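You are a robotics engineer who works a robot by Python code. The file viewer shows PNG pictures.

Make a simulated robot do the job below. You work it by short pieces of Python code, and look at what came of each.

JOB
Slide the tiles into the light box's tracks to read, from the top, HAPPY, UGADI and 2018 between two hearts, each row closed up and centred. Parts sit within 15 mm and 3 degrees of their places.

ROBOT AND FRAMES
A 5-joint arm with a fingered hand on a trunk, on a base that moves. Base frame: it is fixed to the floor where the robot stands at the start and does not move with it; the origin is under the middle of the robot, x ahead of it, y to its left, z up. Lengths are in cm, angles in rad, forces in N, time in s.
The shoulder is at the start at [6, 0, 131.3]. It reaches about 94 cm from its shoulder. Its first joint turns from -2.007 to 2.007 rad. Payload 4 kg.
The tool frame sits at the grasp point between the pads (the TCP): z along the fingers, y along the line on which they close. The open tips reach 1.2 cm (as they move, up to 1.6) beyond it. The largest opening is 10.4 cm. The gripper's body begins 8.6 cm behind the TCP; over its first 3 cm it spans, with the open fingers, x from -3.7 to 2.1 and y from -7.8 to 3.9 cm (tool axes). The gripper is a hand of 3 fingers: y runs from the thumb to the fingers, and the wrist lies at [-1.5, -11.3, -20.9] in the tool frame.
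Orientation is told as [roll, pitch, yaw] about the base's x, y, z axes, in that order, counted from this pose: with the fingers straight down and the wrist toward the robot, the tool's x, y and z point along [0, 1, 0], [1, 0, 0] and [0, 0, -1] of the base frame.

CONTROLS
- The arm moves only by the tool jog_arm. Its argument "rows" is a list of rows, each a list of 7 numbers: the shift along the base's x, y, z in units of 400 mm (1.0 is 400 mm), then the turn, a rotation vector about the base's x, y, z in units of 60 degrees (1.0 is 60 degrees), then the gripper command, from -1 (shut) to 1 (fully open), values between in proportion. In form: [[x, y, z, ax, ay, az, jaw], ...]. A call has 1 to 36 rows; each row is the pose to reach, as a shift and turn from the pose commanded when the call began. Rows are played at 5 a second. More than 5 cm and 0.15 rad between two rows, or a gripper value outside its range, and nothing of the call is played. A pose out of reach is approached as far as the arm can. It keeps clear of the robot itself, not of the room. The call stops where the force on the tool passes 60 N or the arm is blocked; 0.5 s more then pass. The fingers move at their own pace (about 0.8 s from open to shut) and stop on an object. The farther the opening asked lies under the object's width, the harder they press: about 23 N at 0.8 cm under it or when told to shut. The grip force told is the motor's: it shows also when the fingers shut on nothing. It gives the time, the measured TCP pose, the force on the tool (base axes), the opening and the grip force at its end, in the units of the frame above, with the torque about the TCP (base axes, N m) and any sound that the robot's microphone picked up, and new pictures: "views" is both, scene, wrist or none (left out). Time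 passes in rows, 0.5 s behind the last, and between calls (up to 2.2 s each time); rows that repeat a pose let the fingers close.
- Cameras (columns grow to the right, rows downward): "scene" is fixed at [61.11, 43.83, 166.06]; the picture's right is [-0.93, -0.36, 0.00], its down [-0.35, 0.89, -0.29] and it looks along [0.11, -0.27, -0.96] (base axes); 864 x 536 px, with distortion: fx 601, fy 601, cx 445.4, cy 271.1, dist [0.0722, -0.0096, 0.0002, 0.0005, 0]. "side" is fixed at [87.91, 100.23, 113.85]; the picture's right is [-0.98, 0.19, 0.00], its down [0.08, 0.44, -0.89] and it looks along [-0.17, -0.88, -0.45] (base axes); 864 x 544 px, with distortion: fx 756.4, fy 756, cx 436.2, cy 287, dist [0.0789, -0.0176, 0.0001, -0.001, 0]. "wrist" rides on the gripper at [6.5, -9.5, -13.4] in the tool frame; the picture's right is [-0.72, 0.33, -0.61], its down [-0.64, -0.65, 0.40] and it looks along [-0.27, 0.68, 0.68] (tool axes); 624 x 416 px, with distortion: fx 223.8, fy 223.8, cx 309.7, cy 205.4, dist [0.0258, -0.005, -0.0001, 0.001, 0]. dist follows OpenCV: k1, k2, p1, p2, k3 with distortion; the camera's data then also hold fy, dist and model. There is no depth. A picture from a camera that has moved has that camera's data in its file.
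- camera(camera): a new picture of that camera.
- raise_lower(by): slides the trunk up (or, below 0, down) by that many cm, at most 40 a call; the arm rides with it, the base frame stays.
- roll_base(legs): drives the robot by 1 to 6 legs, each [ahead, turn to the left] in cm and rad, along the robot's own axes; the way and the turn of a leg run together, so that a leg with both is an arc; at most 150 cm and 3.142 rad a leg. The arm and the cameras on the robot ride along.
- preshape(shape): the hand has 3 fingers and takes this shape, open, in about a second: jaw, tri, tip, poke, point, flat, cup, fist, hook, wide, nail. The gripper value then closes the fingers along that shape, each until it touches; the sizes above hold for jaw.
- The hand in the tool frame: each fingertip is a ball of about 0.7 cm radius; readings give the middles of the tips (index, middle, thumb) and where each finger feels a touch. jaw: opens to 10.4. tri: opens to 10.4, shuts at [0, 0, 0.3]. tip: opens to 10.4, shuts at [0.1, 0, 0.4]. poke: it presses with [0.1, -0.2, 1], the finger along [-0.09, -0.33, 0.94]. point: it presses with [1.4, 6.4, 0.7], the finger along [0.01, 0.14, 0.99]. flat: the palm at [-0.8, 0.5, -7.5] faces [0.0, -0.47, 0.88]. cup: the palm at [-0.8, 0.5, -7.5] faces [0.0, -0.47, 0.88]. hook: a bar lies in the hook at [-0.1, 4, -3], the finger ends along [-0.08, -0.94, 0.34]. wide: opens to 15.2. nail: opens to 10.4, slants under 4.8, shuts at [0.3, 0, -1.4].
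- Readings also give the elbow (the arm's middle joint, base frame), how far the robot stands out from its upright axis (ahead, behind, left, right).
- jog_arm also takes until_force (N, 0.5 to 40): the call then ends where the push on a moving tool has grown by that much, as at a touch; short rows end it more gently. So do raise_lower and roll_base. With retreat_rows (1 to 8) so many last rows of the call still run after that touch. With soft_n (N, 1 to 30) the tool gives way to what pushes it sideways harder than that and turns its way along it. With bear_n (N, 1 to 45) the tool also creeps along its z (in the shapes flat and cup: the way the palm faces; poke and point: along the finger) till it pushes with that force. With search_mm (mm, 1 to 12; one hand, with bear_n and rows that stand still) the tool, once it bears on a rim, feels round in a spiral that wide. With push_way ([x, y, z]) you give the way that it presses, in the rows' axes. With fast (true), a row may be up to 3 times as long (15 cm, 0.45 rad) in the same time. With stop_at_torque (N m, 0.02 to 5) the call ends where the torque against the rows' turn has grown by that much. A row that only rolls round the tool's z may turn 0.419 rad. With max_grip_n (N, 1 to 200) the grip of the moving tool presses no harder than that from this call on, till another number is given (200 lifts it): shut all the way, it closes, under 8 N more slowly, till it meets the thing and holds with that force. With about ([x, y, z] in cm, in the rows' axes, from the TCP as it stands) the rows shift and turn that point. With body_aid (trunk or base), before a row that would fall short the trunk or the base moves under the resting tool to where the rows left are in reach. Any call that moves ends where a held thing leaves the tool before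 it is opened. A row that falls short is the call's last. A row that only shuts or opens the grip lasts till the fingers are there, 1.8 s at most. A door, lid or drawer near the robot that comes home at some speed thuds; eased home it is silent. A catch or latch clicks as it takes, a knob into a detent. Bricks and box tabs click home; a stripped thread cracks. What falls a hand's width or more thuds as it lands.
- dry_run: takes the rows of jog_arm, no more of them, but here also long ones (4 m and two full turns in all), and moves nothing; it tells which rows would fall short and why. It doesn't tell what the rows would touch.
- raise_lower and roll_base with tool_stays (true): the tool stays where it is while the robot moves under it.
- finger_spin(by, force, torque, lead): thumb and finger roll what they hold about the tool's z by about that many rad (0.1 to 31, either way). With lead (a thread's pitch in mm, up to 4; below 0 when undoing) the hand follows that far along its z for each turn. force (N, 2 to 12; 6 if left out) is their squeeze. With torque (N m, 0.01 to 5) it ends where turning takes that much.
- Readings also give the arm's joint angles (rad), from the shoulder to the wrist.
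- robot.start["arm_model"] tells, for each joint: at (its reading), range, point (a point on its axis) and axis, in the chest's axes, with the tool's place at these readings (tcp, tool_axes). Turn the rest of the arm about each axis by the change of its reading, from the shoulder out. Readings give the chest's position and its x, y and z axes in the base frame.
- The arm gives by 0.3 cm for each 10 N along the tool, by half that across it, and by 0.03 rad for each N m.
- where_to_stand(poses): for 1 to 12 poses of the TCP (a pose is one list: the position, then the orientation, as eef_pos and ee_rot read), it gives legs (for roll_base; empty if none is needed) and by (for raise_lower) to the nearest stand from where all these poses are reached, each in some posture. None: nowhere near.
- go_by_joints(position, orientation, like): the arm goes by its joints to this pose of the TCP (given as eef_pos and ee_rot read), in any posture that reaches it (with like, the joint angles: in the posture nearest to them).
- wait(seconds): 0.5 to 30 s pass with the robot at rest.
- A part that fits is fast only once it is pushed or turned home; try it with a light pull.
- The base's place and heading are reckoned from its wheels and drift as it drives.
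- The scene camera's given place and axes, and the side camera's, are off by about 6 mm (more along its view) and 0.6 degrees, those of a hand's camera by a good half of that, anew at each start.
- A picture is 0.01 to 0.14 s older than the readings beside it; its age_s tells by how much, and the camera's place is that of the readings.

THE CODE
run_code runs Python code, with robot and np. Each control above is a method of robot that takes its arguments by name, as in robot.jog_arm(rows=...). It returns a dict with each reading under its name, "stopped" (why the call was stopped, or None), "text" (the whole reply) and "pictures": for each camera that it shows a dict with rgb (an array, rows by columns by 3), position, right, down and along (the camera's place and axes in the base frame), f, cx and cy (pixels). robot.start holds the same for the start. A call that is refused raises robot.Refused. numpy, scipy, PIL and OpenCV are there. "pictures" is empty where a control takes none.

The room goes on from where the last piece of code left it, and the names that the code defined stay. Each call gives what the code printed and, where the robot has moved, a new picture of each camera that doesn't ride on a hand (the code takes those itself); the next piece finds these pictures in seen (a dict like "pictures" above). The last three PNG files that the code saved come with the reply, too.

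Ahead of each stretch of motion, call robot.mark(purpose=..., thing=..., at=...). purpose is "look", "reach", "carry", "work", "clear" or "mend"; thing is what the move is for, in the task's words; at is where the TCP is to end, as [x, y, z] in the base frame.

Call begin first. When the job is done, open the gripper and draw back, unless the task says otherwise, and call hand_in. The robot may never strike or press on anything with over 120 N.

Request:
begin()

```text
The code runs in /workdir/runs/start0.
time: 0.0
eef_pos: [33.57, 1.83, 88.26]
ee_rot: [0.006, -0.001, 0.005]
force: [-0.3, -0.6, 0.4]
torque: [0.03, 0.02, 0.0]
opening: 10.38
finger_force: 0.0
shape: jaw
fingertips: [[0.57, 5.86, 0.22], [-1.12, 5.95, 0.44], [-0.03, -5.89, 0.18]]
joint angles: [-0.01, 1.185, 0.0, 2.55, 0.0, -1.239, 0.009]
elbow: [38.93, 0.39, 140.46]
trunk travel left (down, up): [-82.6, 16.4]
robot x, y, heading: [-0.11, -0.01, 0.0]
stands out: [45.8, 28.6, 32.6, 32.6]
chest position: [0.01, -0.03, 131.27]
chest axes: [[1.0, 0.0, 0.0], [0.0, 1.0, -0.0001], [0.0, 0.0001, 1.0]]
at 0 s; pictures: scene, side
```

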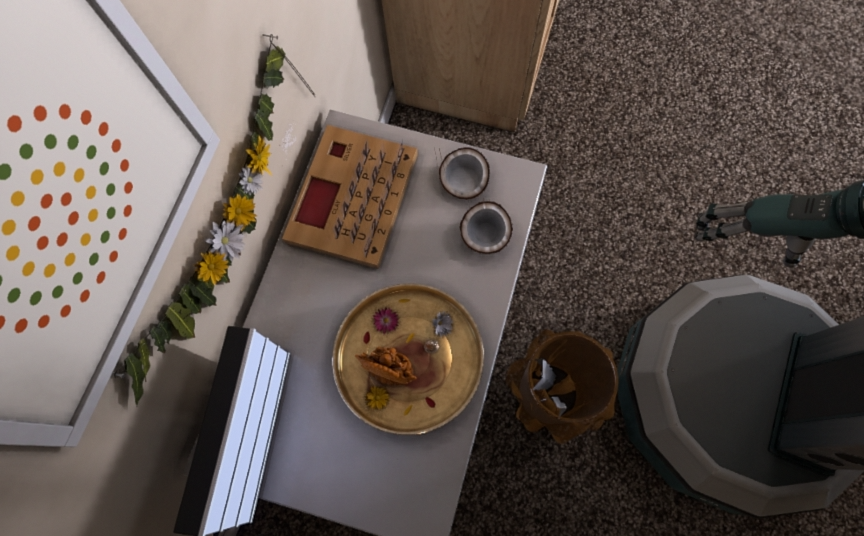

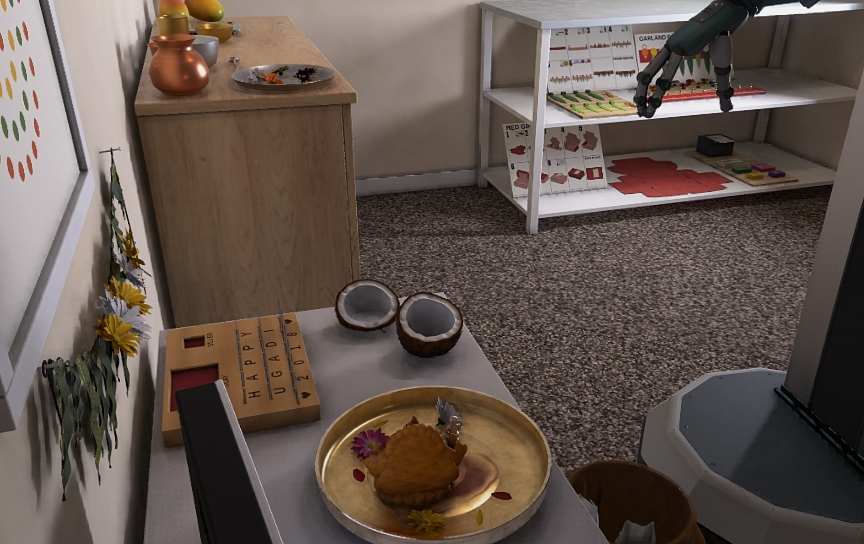

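```python
import numpy as np, cv2, json
from PIL import Image
S=robot.start
for k,v in S.items():
    if k not in('pictures','text'): print(k,v)
print(S['text'])
for k,p in S['pictures'].items():
    print(k,{a:(b if a!='rgb' else b.shape) for a,b in p.items()})
def crop(img,box,s,name):
    x0,y0,x1,y1=box
    im=Image.fromarray(img[y0:y1,x0:x1]).resize((int((x1-x0)*s),int((y1-y0)*s)),Image.BICUBIC); im.save(name)
sc=S['pictures']['scene']; sd=S['pictures']['side']
crop(sc['rgb'],(270,110,440,280),6,'a.png')
crop(sc['rgb'],(160,310,310,536),5,'b.png')
crop(sd['rgb'],(140,300,340,544),5,'c.png')
```

```text
stopped None
time 0.0
eef_pos [33.57, 1.83, 88.26]
ee_rot [0.006, -0.001, 0.005]
force [-0.3, -0.6, 0.4]
torque [0.03, 0.02, 0.0]
opening 10.38
finger_force 0.0
shape jaw
fingertips [[0.57, 5.86, 0.22], [-1.12, 5.95, 0.44], [-0.03, -5.89, 0.18]]
joint angles [-0.01, 1.185, 0.0, 2.55, 0.0, -1.239, 0.009]
elbow [38.93, 0.39, 140.46]
trunk travel left (down, up) [-82.6, 16.4]
robot x, y, heading [-0.11, -0.01, 0.0]
stands out [45.8, 28.6, 32.6, 32.6]
chest position [0.01, -0.03, 131.27]
chest axes [[1.0, 0.0, 0.0], [0.0, 1.0, -0.0001], [0.0, 0.0001, 1.0]]
arm_model {'at': [-0.0103, 1.18508, 0.0, 2.55028, 0.0, -1.23953, 0.00855], 'range': [[-1.95477, 1.95477], [-0.31416, 2.70526], [0.0, 0.0], [0.03491, 2.56563], [0.0, 0.0], [-2.00713, 2.00713], [-3.00197, 3.00197]], 'point': [[6.0, -0.01, -9.99], [6.0, -0.01, 0.01], [15.43, 0.09, 3.84], [38.84, 0.33, 9.31], [35.59, 0.29, -2.19], [22.1, 0.16, -22.17], [26.31, 0.2, -27.76]], 'axis': [[0.0, 0.0001, -1.0], [-0.0103, 0.9999, 0.0001], [0.0, 0.0, 0.0], [-0.0103, 0.9999, 0.0001], [0.0, 0.0, 0.0], [-0.0103, 0.9999, 0.0001], [0.6018, 0.0062, -0.7986]], 'slides': [False, False, False, False, False, False, False], 'tcp': [33.44, 1.81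, -43.09], 'tool_axes': [[-0.0034, 1.0, 0.0052], [1.0, 0.0034, 0.0], [0.0, 0.0052, -1.0]]}
time: 0.0
eef_pos: [33.57, 1.83, 88.26]
ee_rot: [0.006, -0.001, 0.005]
force: [-0.3, -0.6, 0.4]
torque: [0.03, 0.02, 0.0]
opening: 10.38
finger_force: 0.0
shape: jaw
fingertips: [[0.57, 5.86, 0.22], [-1.12, 5.95, 0.44], [-0.03, -5.89, 0.18]]
joint angles: [-0.01, 1.185, 0.0, 2.55, 0.0, -1.239, 0.009]
elbow: [38.93, 0.39, 140.46]
trunk travel left (down, up): [-82.6, 16.4]
robot x, y, heading: [-0.11, -0.01, 0.0]
stands out: [45.8, 28.6, 32.6, 32.6]
chest position: [0.01, -0.03, 131.27]
chest axes: [[1.0, 0.0, 0.0], [0.0, 1.0, -0.0001], [0.0, 0.0001, 1.0]]
scene {'position': array([ 61.11,  43.83, 166.06]), 'right': array([-0.9323, -0.3618,  0.    ]), 'down': array([-0.3457,  0.8909, -0.2945]), 'along': array([ 0.1066, -0.2746, -0.9556]), 'f': 601.0, 'cx': 445.4, 'cy': 271.1, 'fy': 601.0, 'dist': array([ 0.0722, -0.0096,  0.0002,  0.0005,  0.    ]), 'model': 'radial', 'age_s': 0.07, 'rgb': (536, 864, 3)}
wrist {'position': array([ 23.78,   8.34, 101.5 ]), 'right': array([ 0.33  , -0.7215,  0.6087]), 'down': array([-0.6506, -0.641 , -0.4072]), 'along': array([ 0.684 , -0.2616, -0.6809]), 'f': 223.8, 'cx': 309.7, 'cy': 205.4, 'fy': 223.8, 'dist': array([ 0.0258, -0.005 , -0.0001,  0.001 ,  0.    ]), 'model': 'radial', 'age_s': 0.039, 'rgb': (416, 624, 3)}
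side {'position': array([ 87.91, 100.23, 113.85]), 'right': array([-0.9821,  0.1882,  0.    ]), 'down': array([ 0.0843,  0.44  , -0.894 ]), 'along': array([-0.1683, -0.8781, -0.448 ]), 'f': 756.4, 'cx': 436.2, 'cy': 287.0, 'fy': 756.0, 'dist': array([ 0.0789, -0.0176,  0.0001, -0.001 ,  0.    ]), 'model': 'radial', 'age_s': 0.09, 'rgb': (544, 864, 3)}
at 0 s; pictures: a.png, b.png, c.png
```

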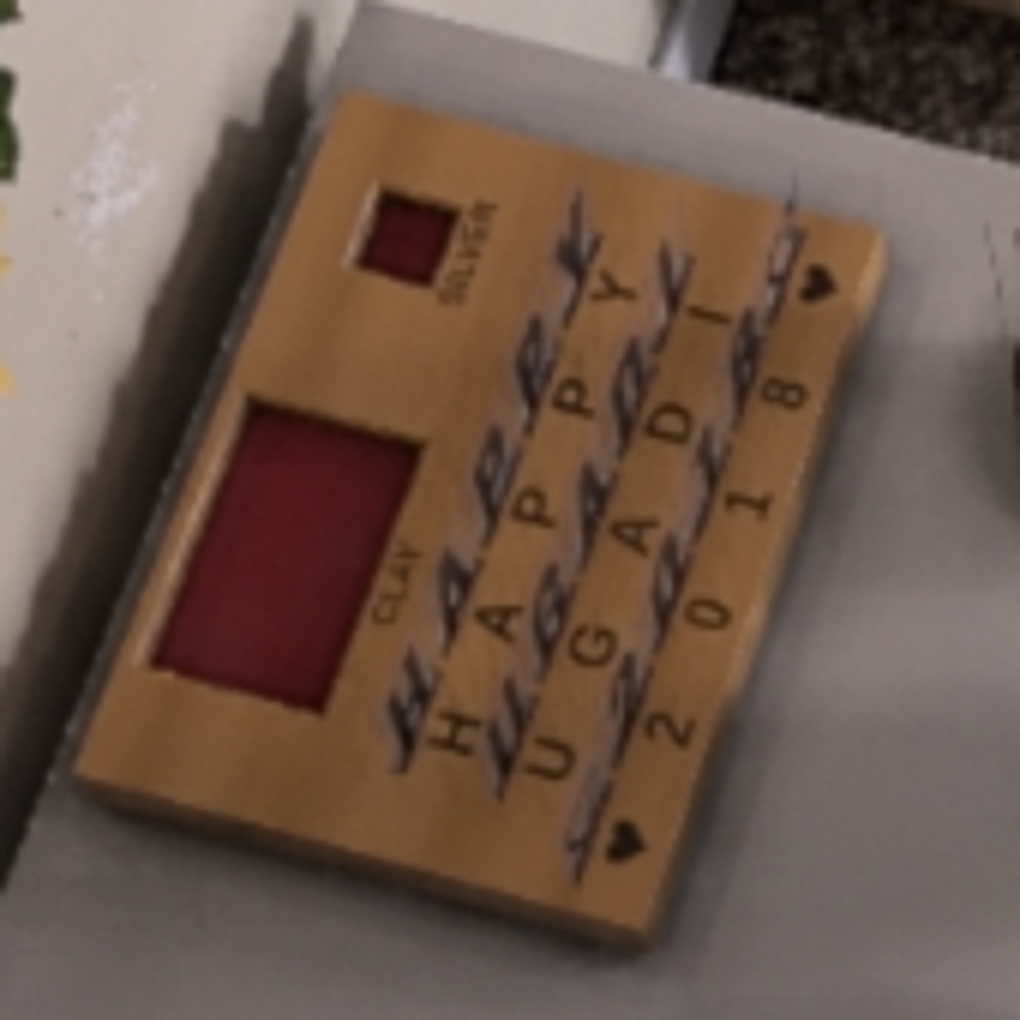

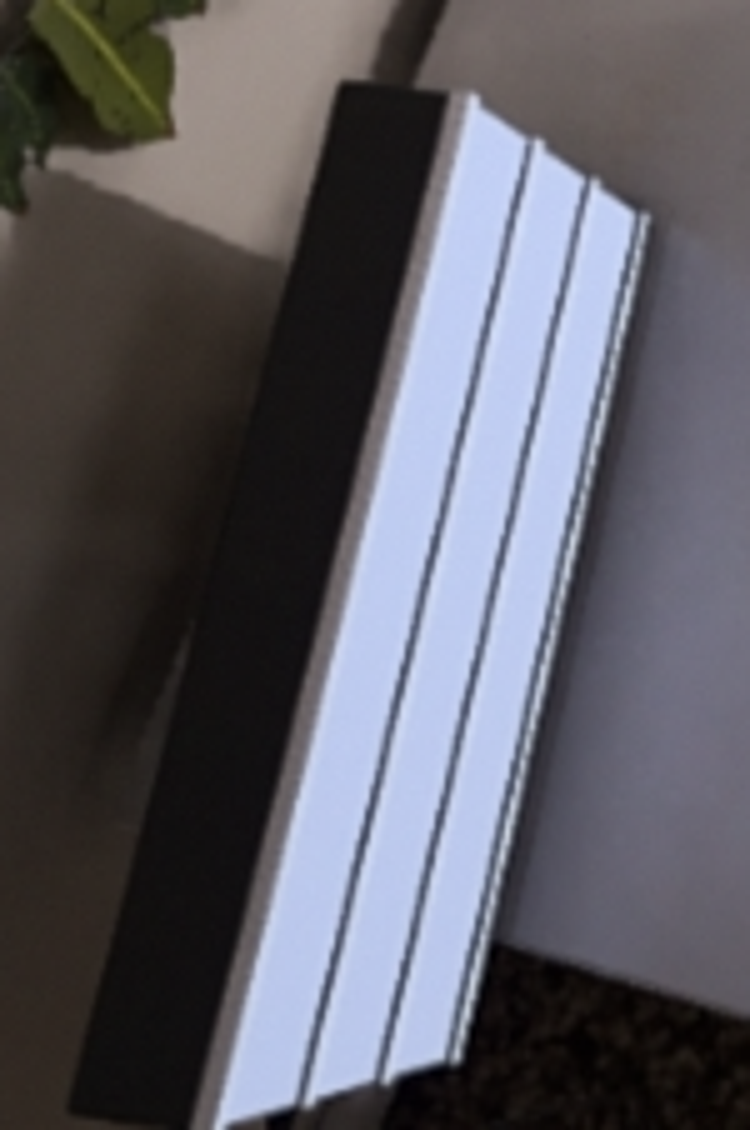

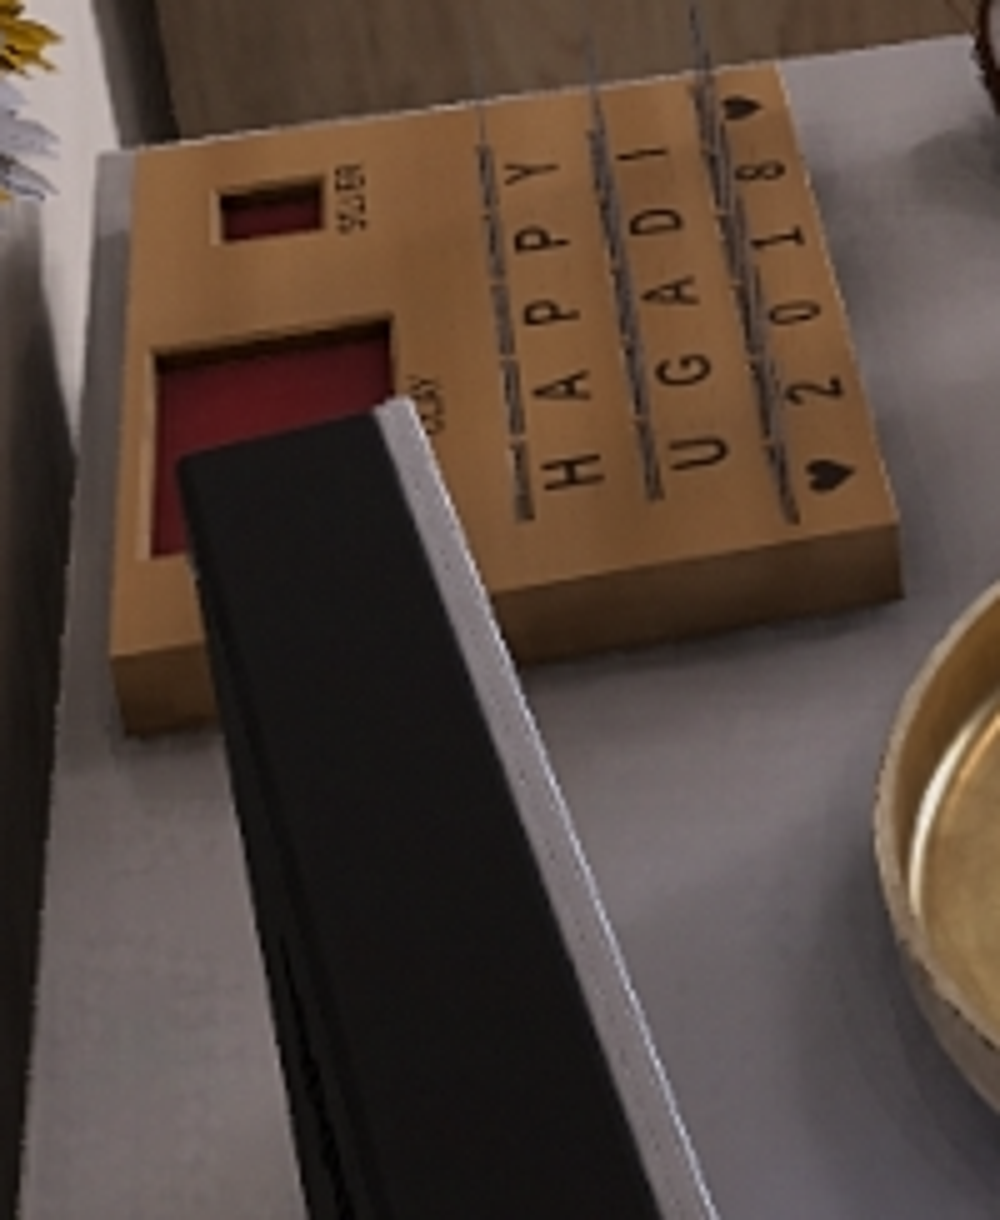

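```python
def grab(cam,n=1):
    ims=[]
    for i in range(n):
        r=robot.camera(camera=cam); p=r['pictures'][cam]; ims.append(p['rgb'].astype(np.float32))
    p=dict(p); p['rgb']=np.clip(np.mean(ims,0),0,255).astype(np.uint8); p['f32']=np.mean(ims,0); p['r']=r
    return p
sc=grab('scene',8); sd=grab('side',8); wr=grab('wrist',4)
print(sc['r']['time'],wr['r']['time'])
def ray(p,u,v):
    K=np.array([[p['f'],0,p['cx']],[0,p.get('fy',p['f']),p['cy']],[0,0,1]])
    x,y=cv2.undistortPoints(np.array([[[u,v]]],float),K,np.array(p['dist'],float))[0,0]
    d=x*np.array(p['right'])+y*np.array(p['down'])+np.array(p['along'])
    return np.array(p['position'],float),d/np.linalg.norm(d)
def proj(p,X):
    X=np.atleast_2d(np.array(X,float))-np.array(p['position'])
    c=np.stack([X@np.array(p['right']),X@np.array(p['down']),X@np.array(p['along'])],1)
    x=c[:,0]/c[:,2];y=c[:,1]/c[:,2];k1,k2,p1,p2,k3=p['dist'];r2=x*x+y*y
    f=1+k1*r2+k2*r2**2+k3*r2**3
    xd=x*f+2*p1*x*y+p2*(r2+2*x*x); yd=y*f+p1*(r2+2*y*y)+2*p2*x*y
    return np.stack([p['f']*xd+p['cx'],p.get('fy',p['f'])*yd+p['cy']],1)
def onz(p,u,v,z):
    o,d=ray(p,u,v); return o+d*(z-o[2])/d[2]
def tri(*obs):
    A=np.zeros((3,3));b=np.zeros(3);R=[]
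    for p,u,v in obs:
        o,d=ray(p,u,v);M=np.eye(3)-np.outer(d,d);A+=M;b+=M@o;R.append((o,M))
    X=np.linalg.solve(A,b); return X,[round(float(np.linalg.norm(M@(X-o))),2) for o,M in R]
def cropg(img,box,s,name,step=10,gamma=1.0,grid=True):
    x0,y0,x1,y1=box
    a=img[y0:y1,x0:x1]
    a=(255*(a/255.0)**gamma).astype(np.uint8)
    im=cv2.resize(a,None,fx=s,fy=s,interpolation=cv2.INTER_CUBIC)
    if grid:
      for x in range((x0//step+1)*step,x1,step):
        X=int((x-x0+0.5)*s); cv2.line(im,(X,0),(X,8),(0,255,0),1); cv2.putText(im,str(x),(X-12,20),0,0.38,(0,255,0),1)
      for y in range((y0//step+1)*step,y1,step):
        Y=int((y-y0+0.5)*s); cv2.line(im,(0,Y),(8,Y),(0,255,0),1); cv2.putText(im,str(y),(10,Y+4),0,0.38,(0,255,0),1)
    Image.fromarray(im).save(name); return im
cropg(wr['rgb'],(0,0,624,416),2,'a.png',step=40)
cropg(sc['rgb'],(320,130,430,275),9,'b.png',gamma=0.8)
cropg(sd['rgb'],(220,295,330,430),9,'c.png',gamma=0.8)
np.set_printoptions(precision=2,suppress=True)
```

```text
Traceback (most recent call last):
  File "code2", line 9, in <module>
    print(sc['r']['time'],wr['r']['time'])
          ~~~~~~~^^^^^^^^
KeyError: 'time'
at 0 s; pictures: none, as the robot has not moved
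```

```python
print(sc['r'].keys(), sc['r']['text'])
def ray(p,u,v):
    K=np.array([[p['f'],0,p['cx']],[0,p.get('fy',p['f']),p['cy']],[0,0,1]])
    x,y=cv2.undistortPoints(np.array([[[u,v]]],float),K,np.array(p['dist'],float))[0,0]
    d=x*np.array(p['right'])+y*np.array(p['down'])+np.array(p['along'])
    return np.array(p['position'],float),d/np.linalg.norm(d)
def proj(p,X):
    X=np.atleast_2d(np.array(X,float))-np.array(p['position'])
    c=np.stack([X@np.array(p['right']),X@np.array(p['down']),X@np.array(p['along'])],1)
    x=c[:,0]/c[:,2];y=c[:,1]/c[:,2];k1,k2,p1,p2,k3=p['dist'];r2=x*x+y*y
    f=1+k1*r2+k2*r2**2+k3*r2**3
    xd=x*f+2*p1*x*y+p2*(r2+2*x*x); yd=y*f+p1*(r2+2*y*y)+2*p2*x*y
    return np.stack([p['f']*xd+p['cx'],p.get('fy',p['f'])*yd+p['cy']],1)
def onz(p,u,v,z):
    o,d=ray(p,u,v); return o+d*(z-o[2])/d[2]
def tri(*obs):
    A=np.zeros((3,3));b=np.zeros(3);R=[]
    for p,u,v in obs:
        o,d=ray(p,u,v);M=np.eye(3)-np.outer(d,d);A+=M;b+=M@o;R.append((o,M))
    X=np.linalg.solve(A,b); return X,[round(float(np.linalg.norm(M@(X-o))),2) for o,M in R]
def cropg(img,box,s,name,step=10,gamma=1.0,grid=True):
    x0,y0,x1,y1=box
    a=img[y0:y1,x0:x1]
    a=(255*(a/255.0)**gamma).astype(np.uint8)
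    im=cv2.resize(a,None,fx=s,fy=s,interpolation=cv2.INTER_CUBIC)
    if grid:
      for x in range((x0//step+1)*step,x1,step):
        X=int((x-x0+0.5)*s); cv2.line(im,(X,0),(X,8),(0,255,0),1); cv2.putText(im,str(x),(X-12,20),0,0.38,(0,255,0),1)
      for y in range((y0//step+1)*step,y1,step):
        Y=int((y-y0+0.5)*s); cv2.line(im,(0,Y),(8,Y),(0,255,0),1); cv2.putText(im,str(y),(10,Y+4),0,0.38,(0,255,0),1)
    if name: Image.fromarray(im).save(name)
    return im
cropg(wr['rgb'],(0,0,624,416),2,'a.png',step=40)
cropg(sc['rgb'],(320,130,430,275),9,'b.png',gamma=0.8)
cropg(sd['rgb'],(220,295,330,430),9,'c.png',gamma=0.8)
np.set_printoptions(precision=2,suppress=True)
```

```text
dict_keys(['stopped', 'text', 'taken', 'pictures']) taken
at 0 s; pictures: a.png, b.png, c.png
```

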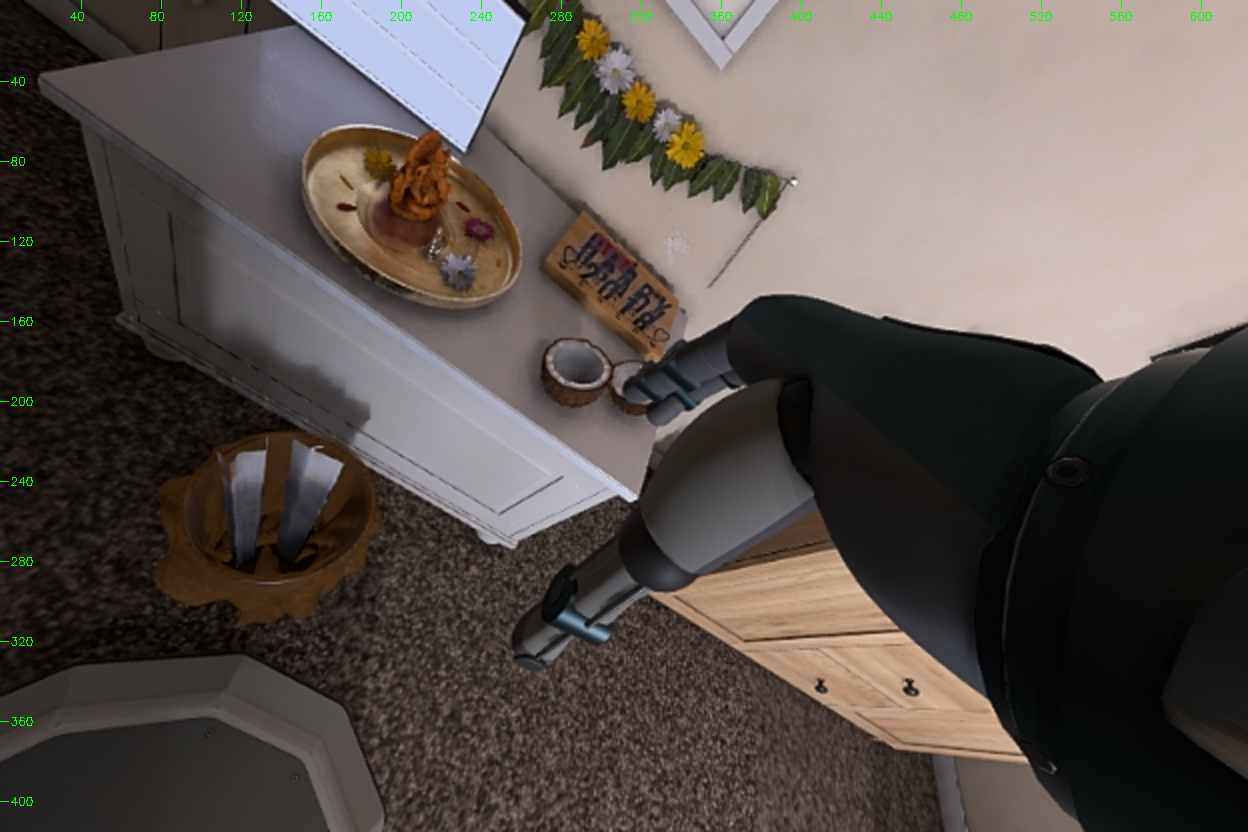

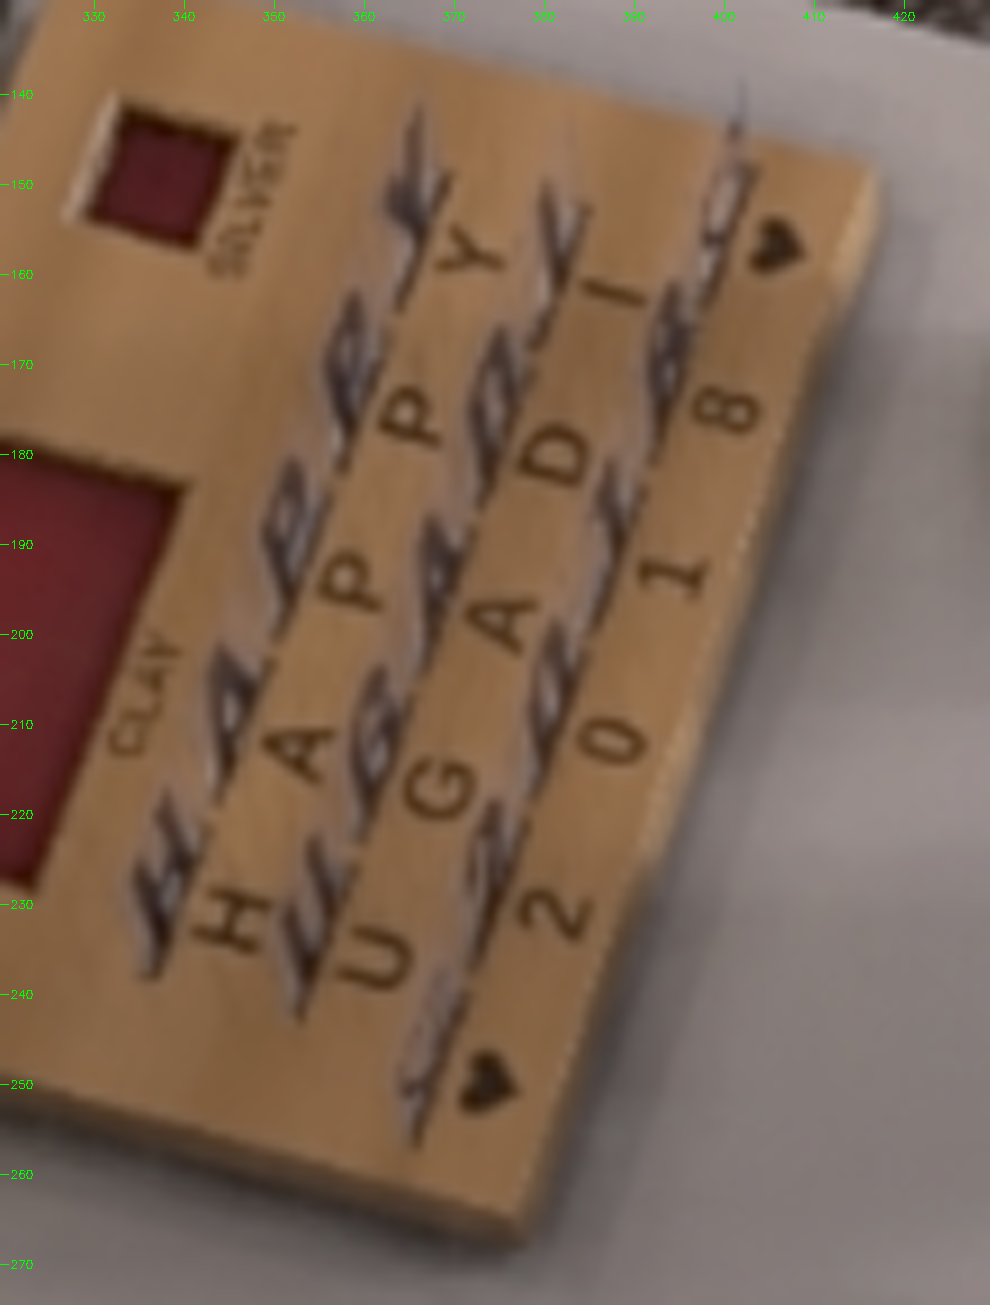

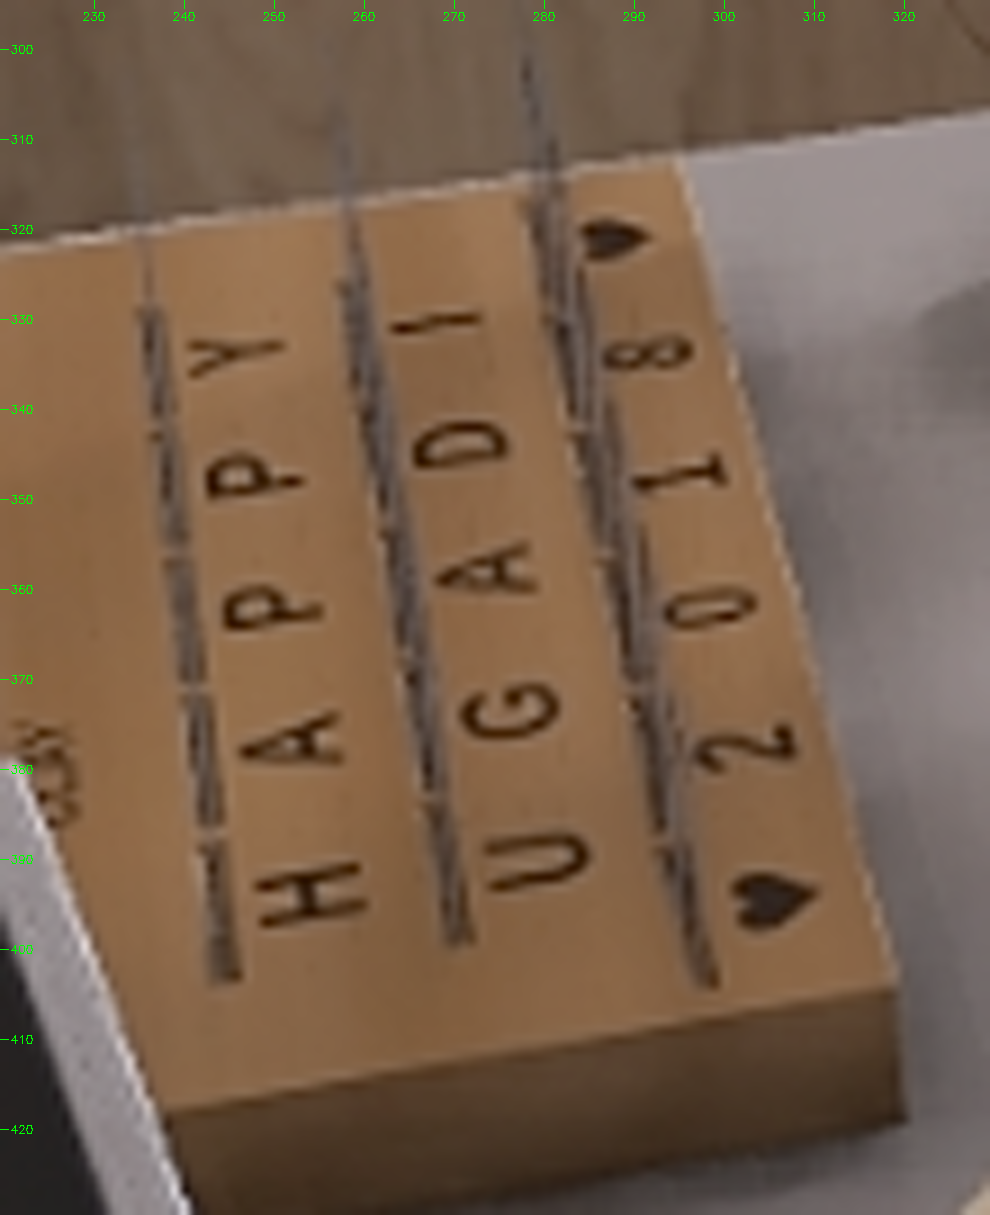

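```python
def cp(box,s,x,y): return (box[0]+x/s-0.5, box[1]+y/s-0.5)
B=(320,130);C=(220,295)
pairs={'hL':((487,1080),(770,900)),'hR':((775,245),(610,240)),'H':((232,922),(310,893)),'Y':((470,258),(236,352)),'U':((378,960),(538,860)),'I':((614,294),(436,322)),'0':((612,742),(711,607)),'8':((727,410),(648,353)),'G':((438,790),(510,710)),'D':((555,457),(461,445)),
 'cornerNL':((520,1213),(897,988)),'cornerNR':((872,165),(680,156))}
for k,(a,b) in pairs.items():
    print(k,tri((sc,*cp(B,9,*a)),(sd,*cp(C,9,*b))))
print('box top front',tri((sc,253.9,328.5),(sd,221.5,379.1)))
print('box top back',tri((sc,*cp((160,310),5,340,82)),(sd,*cp((140,300),5,178,460))))
print('box bottom front', tri((sc,*cp((160,310),5,650,215)),(wr,233,75.5)))
print('box top front', tri((sc,253.9,328.5),(wr,263,12)))
cropg(sc['rgb'],(210,315,300,400),12,'a.png',gamma=0.8)
cropg(sc['rgb'],(165,450,275,536),10,'b.png',gamma=0.8)
cropg(wr['rgb'],(120,0,360,200),5,'c.png',step=20,gamma=0.8)
```

```text
hL (array([88.82, 12.55, 54.28]), [0.47, 0.47])
hR (array([90.76, -8.47, 54.33]), [0.6, 0.6])
H (array([95.53, 11.23, 54.4 ]), [0.53, 0.53])
Y (array([97.11, -5.59, 54.38]), [0.59, 0.59])
U (array([92.2 , 10.85, 54.3 ]), [0.52, 0.52])
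I (array([93.73, -5.97, 54.38]), [0.63, 0.63])
0 (array([89.41,  4.24, 54.38]), [0.53, 0.53])
8 (array([90.18, -4.22, 54.37]), [0.6, 0.6])
G (array([92.57,  6.7 , 54.38]), [0.55, 0.55])
D (array([93.34, -1.71, 54.37]), [0.57, 0.57])
cornerNL (array([87.02, 15.06, 54.16]), [0.51, 0.51])
cornerNR (array([ 89.44, -11.1 ,  54.48]), [0.63, 0.63])
box top front (array([96.18, 36.66, 73.45]), [0.33, 0.33])
box top back (array([100.23,  37.74,  73.31]), [0.35, 0.35])
box bottom front (array([96.23, 36.08, 51.04]), [0.75, 0.75])
box top front (array([96.52, 35.97, 72.58]), [0.73, 0.73])
at 0 s; pictures: a.png, b.png, c.png
```

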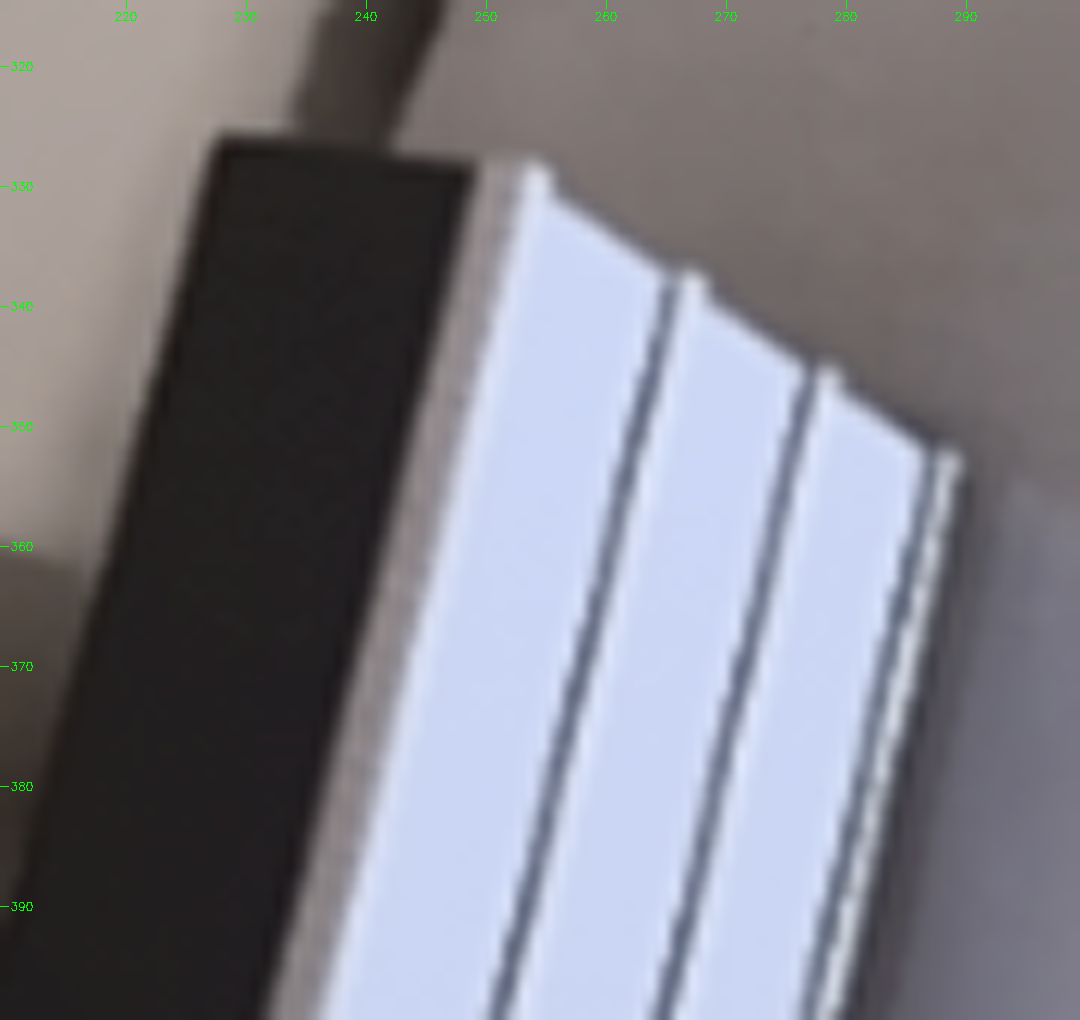

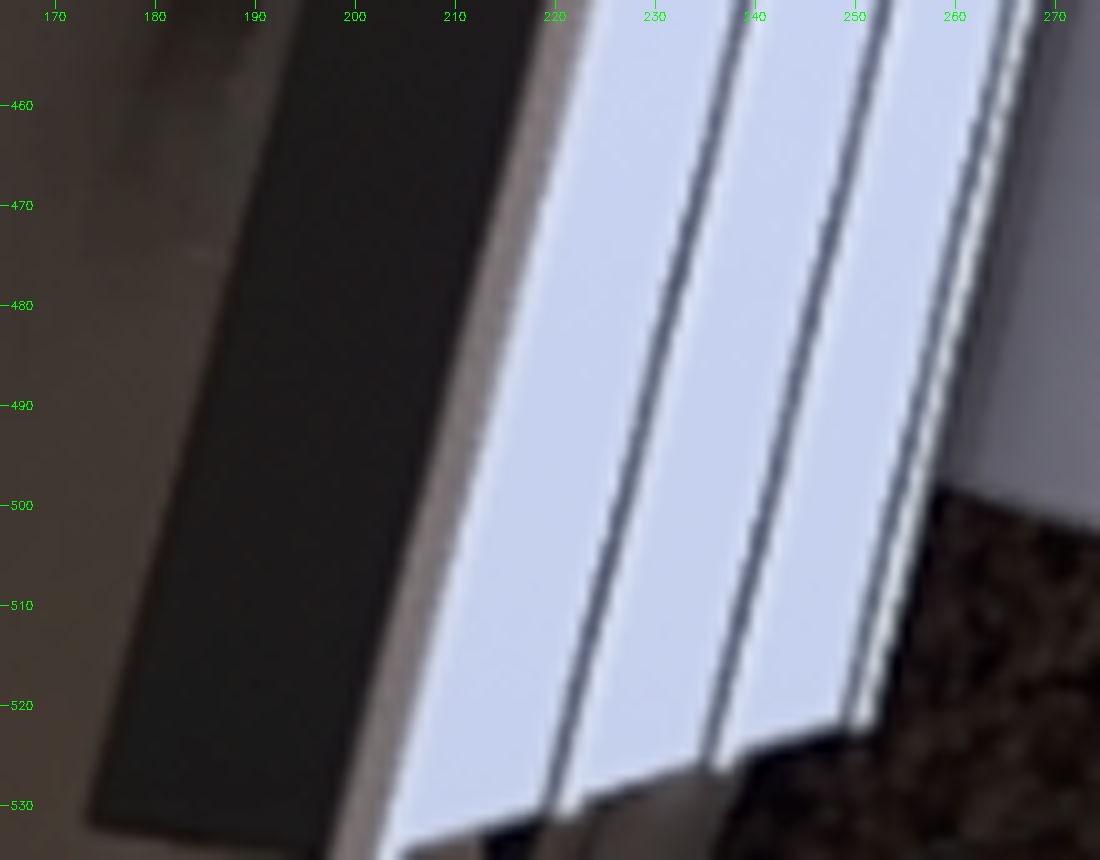

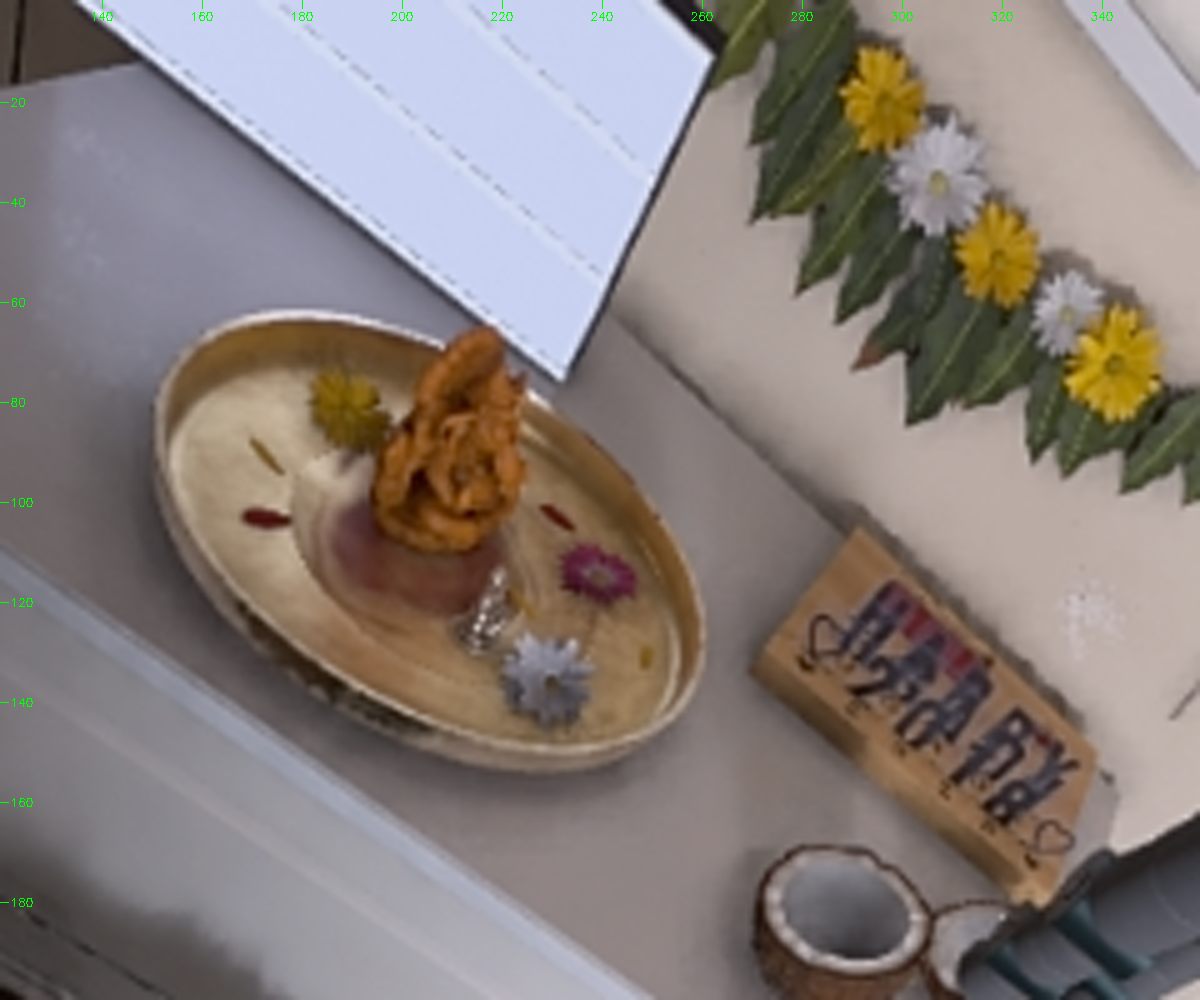

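```python
zt=51.7
print('table FR',tri((sc,547,164),(sd,446,292)),onz(sc,547,164,zt))
print('table BR',tri((sc,330,111),(sd,160,331)),onz(sc,330,111,zt))
print('table front',onz(sc,450,535,zt),'left edge',onz(sc,259,498,zt),onz(sc,385,534,zt))
print('table FL wrist',onz(wr,20,38,zt))
print('rack corners',[onz(sc,*q,54.35) for q in [(282,238),(328,125),(417,148),(377.5,264)]])
print('plate',[onz(sc,*q,55) for q in [(332,360),(408,285),(484,360),(408,434)]])
print('idol top',tri((sc,360,358),(wr,217,66)))
print('coconuts',tri((sc,464,173),(sd,366,305)),tri((sc,486,227),(sd,430,318)))
print('bin',tri((sc,572,378),(wr,140,255)))
for z in (20,25,30): print(z,[onz(sc,*q,z) for q in [(528,378),(572,331),(618,378),(572,425),(510,375),(565,442)]])
print('base',[onz(sc,*q,z) for q,z in [((632,375),25),((619,380),10)]])
print('cabinet',onz(sc,515,130,0),onz(sc,397,100,0))
print('garland nails',tri((sc,272,37),(sd,112,150)),tri((sc,120,374),(sd,47,367)))
print('flowers',tri((sc,259,154),(wr,342,73)),tri((sc,226,240),(wr,307,36)),tri((sc,212,267),(wr,296,20)))
print('frame corner',tri((sc,219,139),(wr,361,35)))
for z in (73.3,): print('box top',[onz(sc,*q,z) for q in [(253.9,328.0),(227.5,325.5),(173,532),(203,535)]])
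print('box bottom',[onz(sc,*q,zt) for q in [(289.8,352.5),(252.3,522)]])
cropg(sc['rgb'],(480,270,700,500),5,'a.png',step=20,gamma=0.6)
cropg(sd['rgb'],(500,340,864,544),3,'b.png',step=20,gamma=0.6)
cropg(sd['rgb'],(0,280,300,544),4,'c.png',step=20,gamma=0.5)
```

```text
table FR (array([ 62.9 , -18.72,  51.85]), [0.41, 0.41]) [ 62.51 -18.65  51.7 ]
table BR (array([110.92, -13.87,  51.64]), [0.75, 0.75]) [110.07 -13.66  51.7 ]
table front [55.82 55.31 51.7 ] left edge [89.34 61.75 51.7 ] [66.39 59.22 51.7 ]
table FL wrist [55.82 56.44 51.7 ]
rack corners [array([106.03,  17.01,  54.35]), array([107.98,  -9.16,  54.35]), array([ 88.7 , -11.  ,  54.35]), array([86.44, 15.17, 54.35])]
plate [array([86.78, 35.45, 55.  ]), array([79.18, 17.12, 55.  ]), array([60.65, 25.35, 55.  ]), array([68.75, 42.54, 55.  ])]
idol top (array([80.96, 33.97, 60.65]), [0.18, 0.18])
coconuts (array([78.03, -8.69, 55.88]), [0.64, 0.64]) (array([69.51,  1.61, 58.23]), [0.45, 0.45])
bin (array([40.98, 17.05, 28.37]), [0.55, 0.55])
20 [array([49.19, 19.73, 20.  ]), array([42.83,  4.96, 20.  ]), array([29.24, 11.87, 20.  ]), array([36.16, 26.27, 20.  ]), array([53.44, 20.63, 20.  ]), array([36.54, 30.49, 20.  ])]
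25 [array([49.59, 20.56, 25.  ]), array([43.45,  6.29, 25.  ]), array([30.33, 12.96, 25.  ]), array([37.02, 26.87, 25.  ]), array([53.7 , 21.43, 25.  ]), array([37.38, 30.95, 25.  ])]
30 [array([50.  , 21.38, 30.  ]), array([44.08,  7.62, 30.  ]), array([31.42, 14.05, 30.  ]), array([37.87, 27.47, 30.  ]), array([53.96, 22.22, 30.  ]), array([38.22, 31.41, 30.  ])]
base [array([27.55, 11.12, 25.  ]), array([26.68, 10.07, 10.  ])]
cabinet [ 76.08 -54.38   0.  ] [114.25 -50.93   0.  ]
garland nails (array([111.08,  -6.44,  83.82]), [0.65, 0.65]) (array([105.95,  49.31,  83.97]), [0.41, 0.41])
flowers (array([108.07,   9.4 ,  74.47]), [0.23, 0.23]) (array([106.48,  24.84,  74.05]), [0.47, 0.47]) (array([106.09,  29.84,  74.74]), [0.46, 0.46])
frame corner (array([109.47,  12.81,  84.86]), [0.62, 0.62])
box top [array([95.92, 36.62, 73.3 ]), array([99.89, 37.71, 73.3 ]), array([93.1 , 66.37, 73.3 ]), array([89.05, 65.29, 73.3 ])]
box bottom [array([95.59, 36.76, 51.7 ]), array([88.65, 65.58, 51.7 ])]
at 0 s; pictures: a.png, b.png, c.png
```

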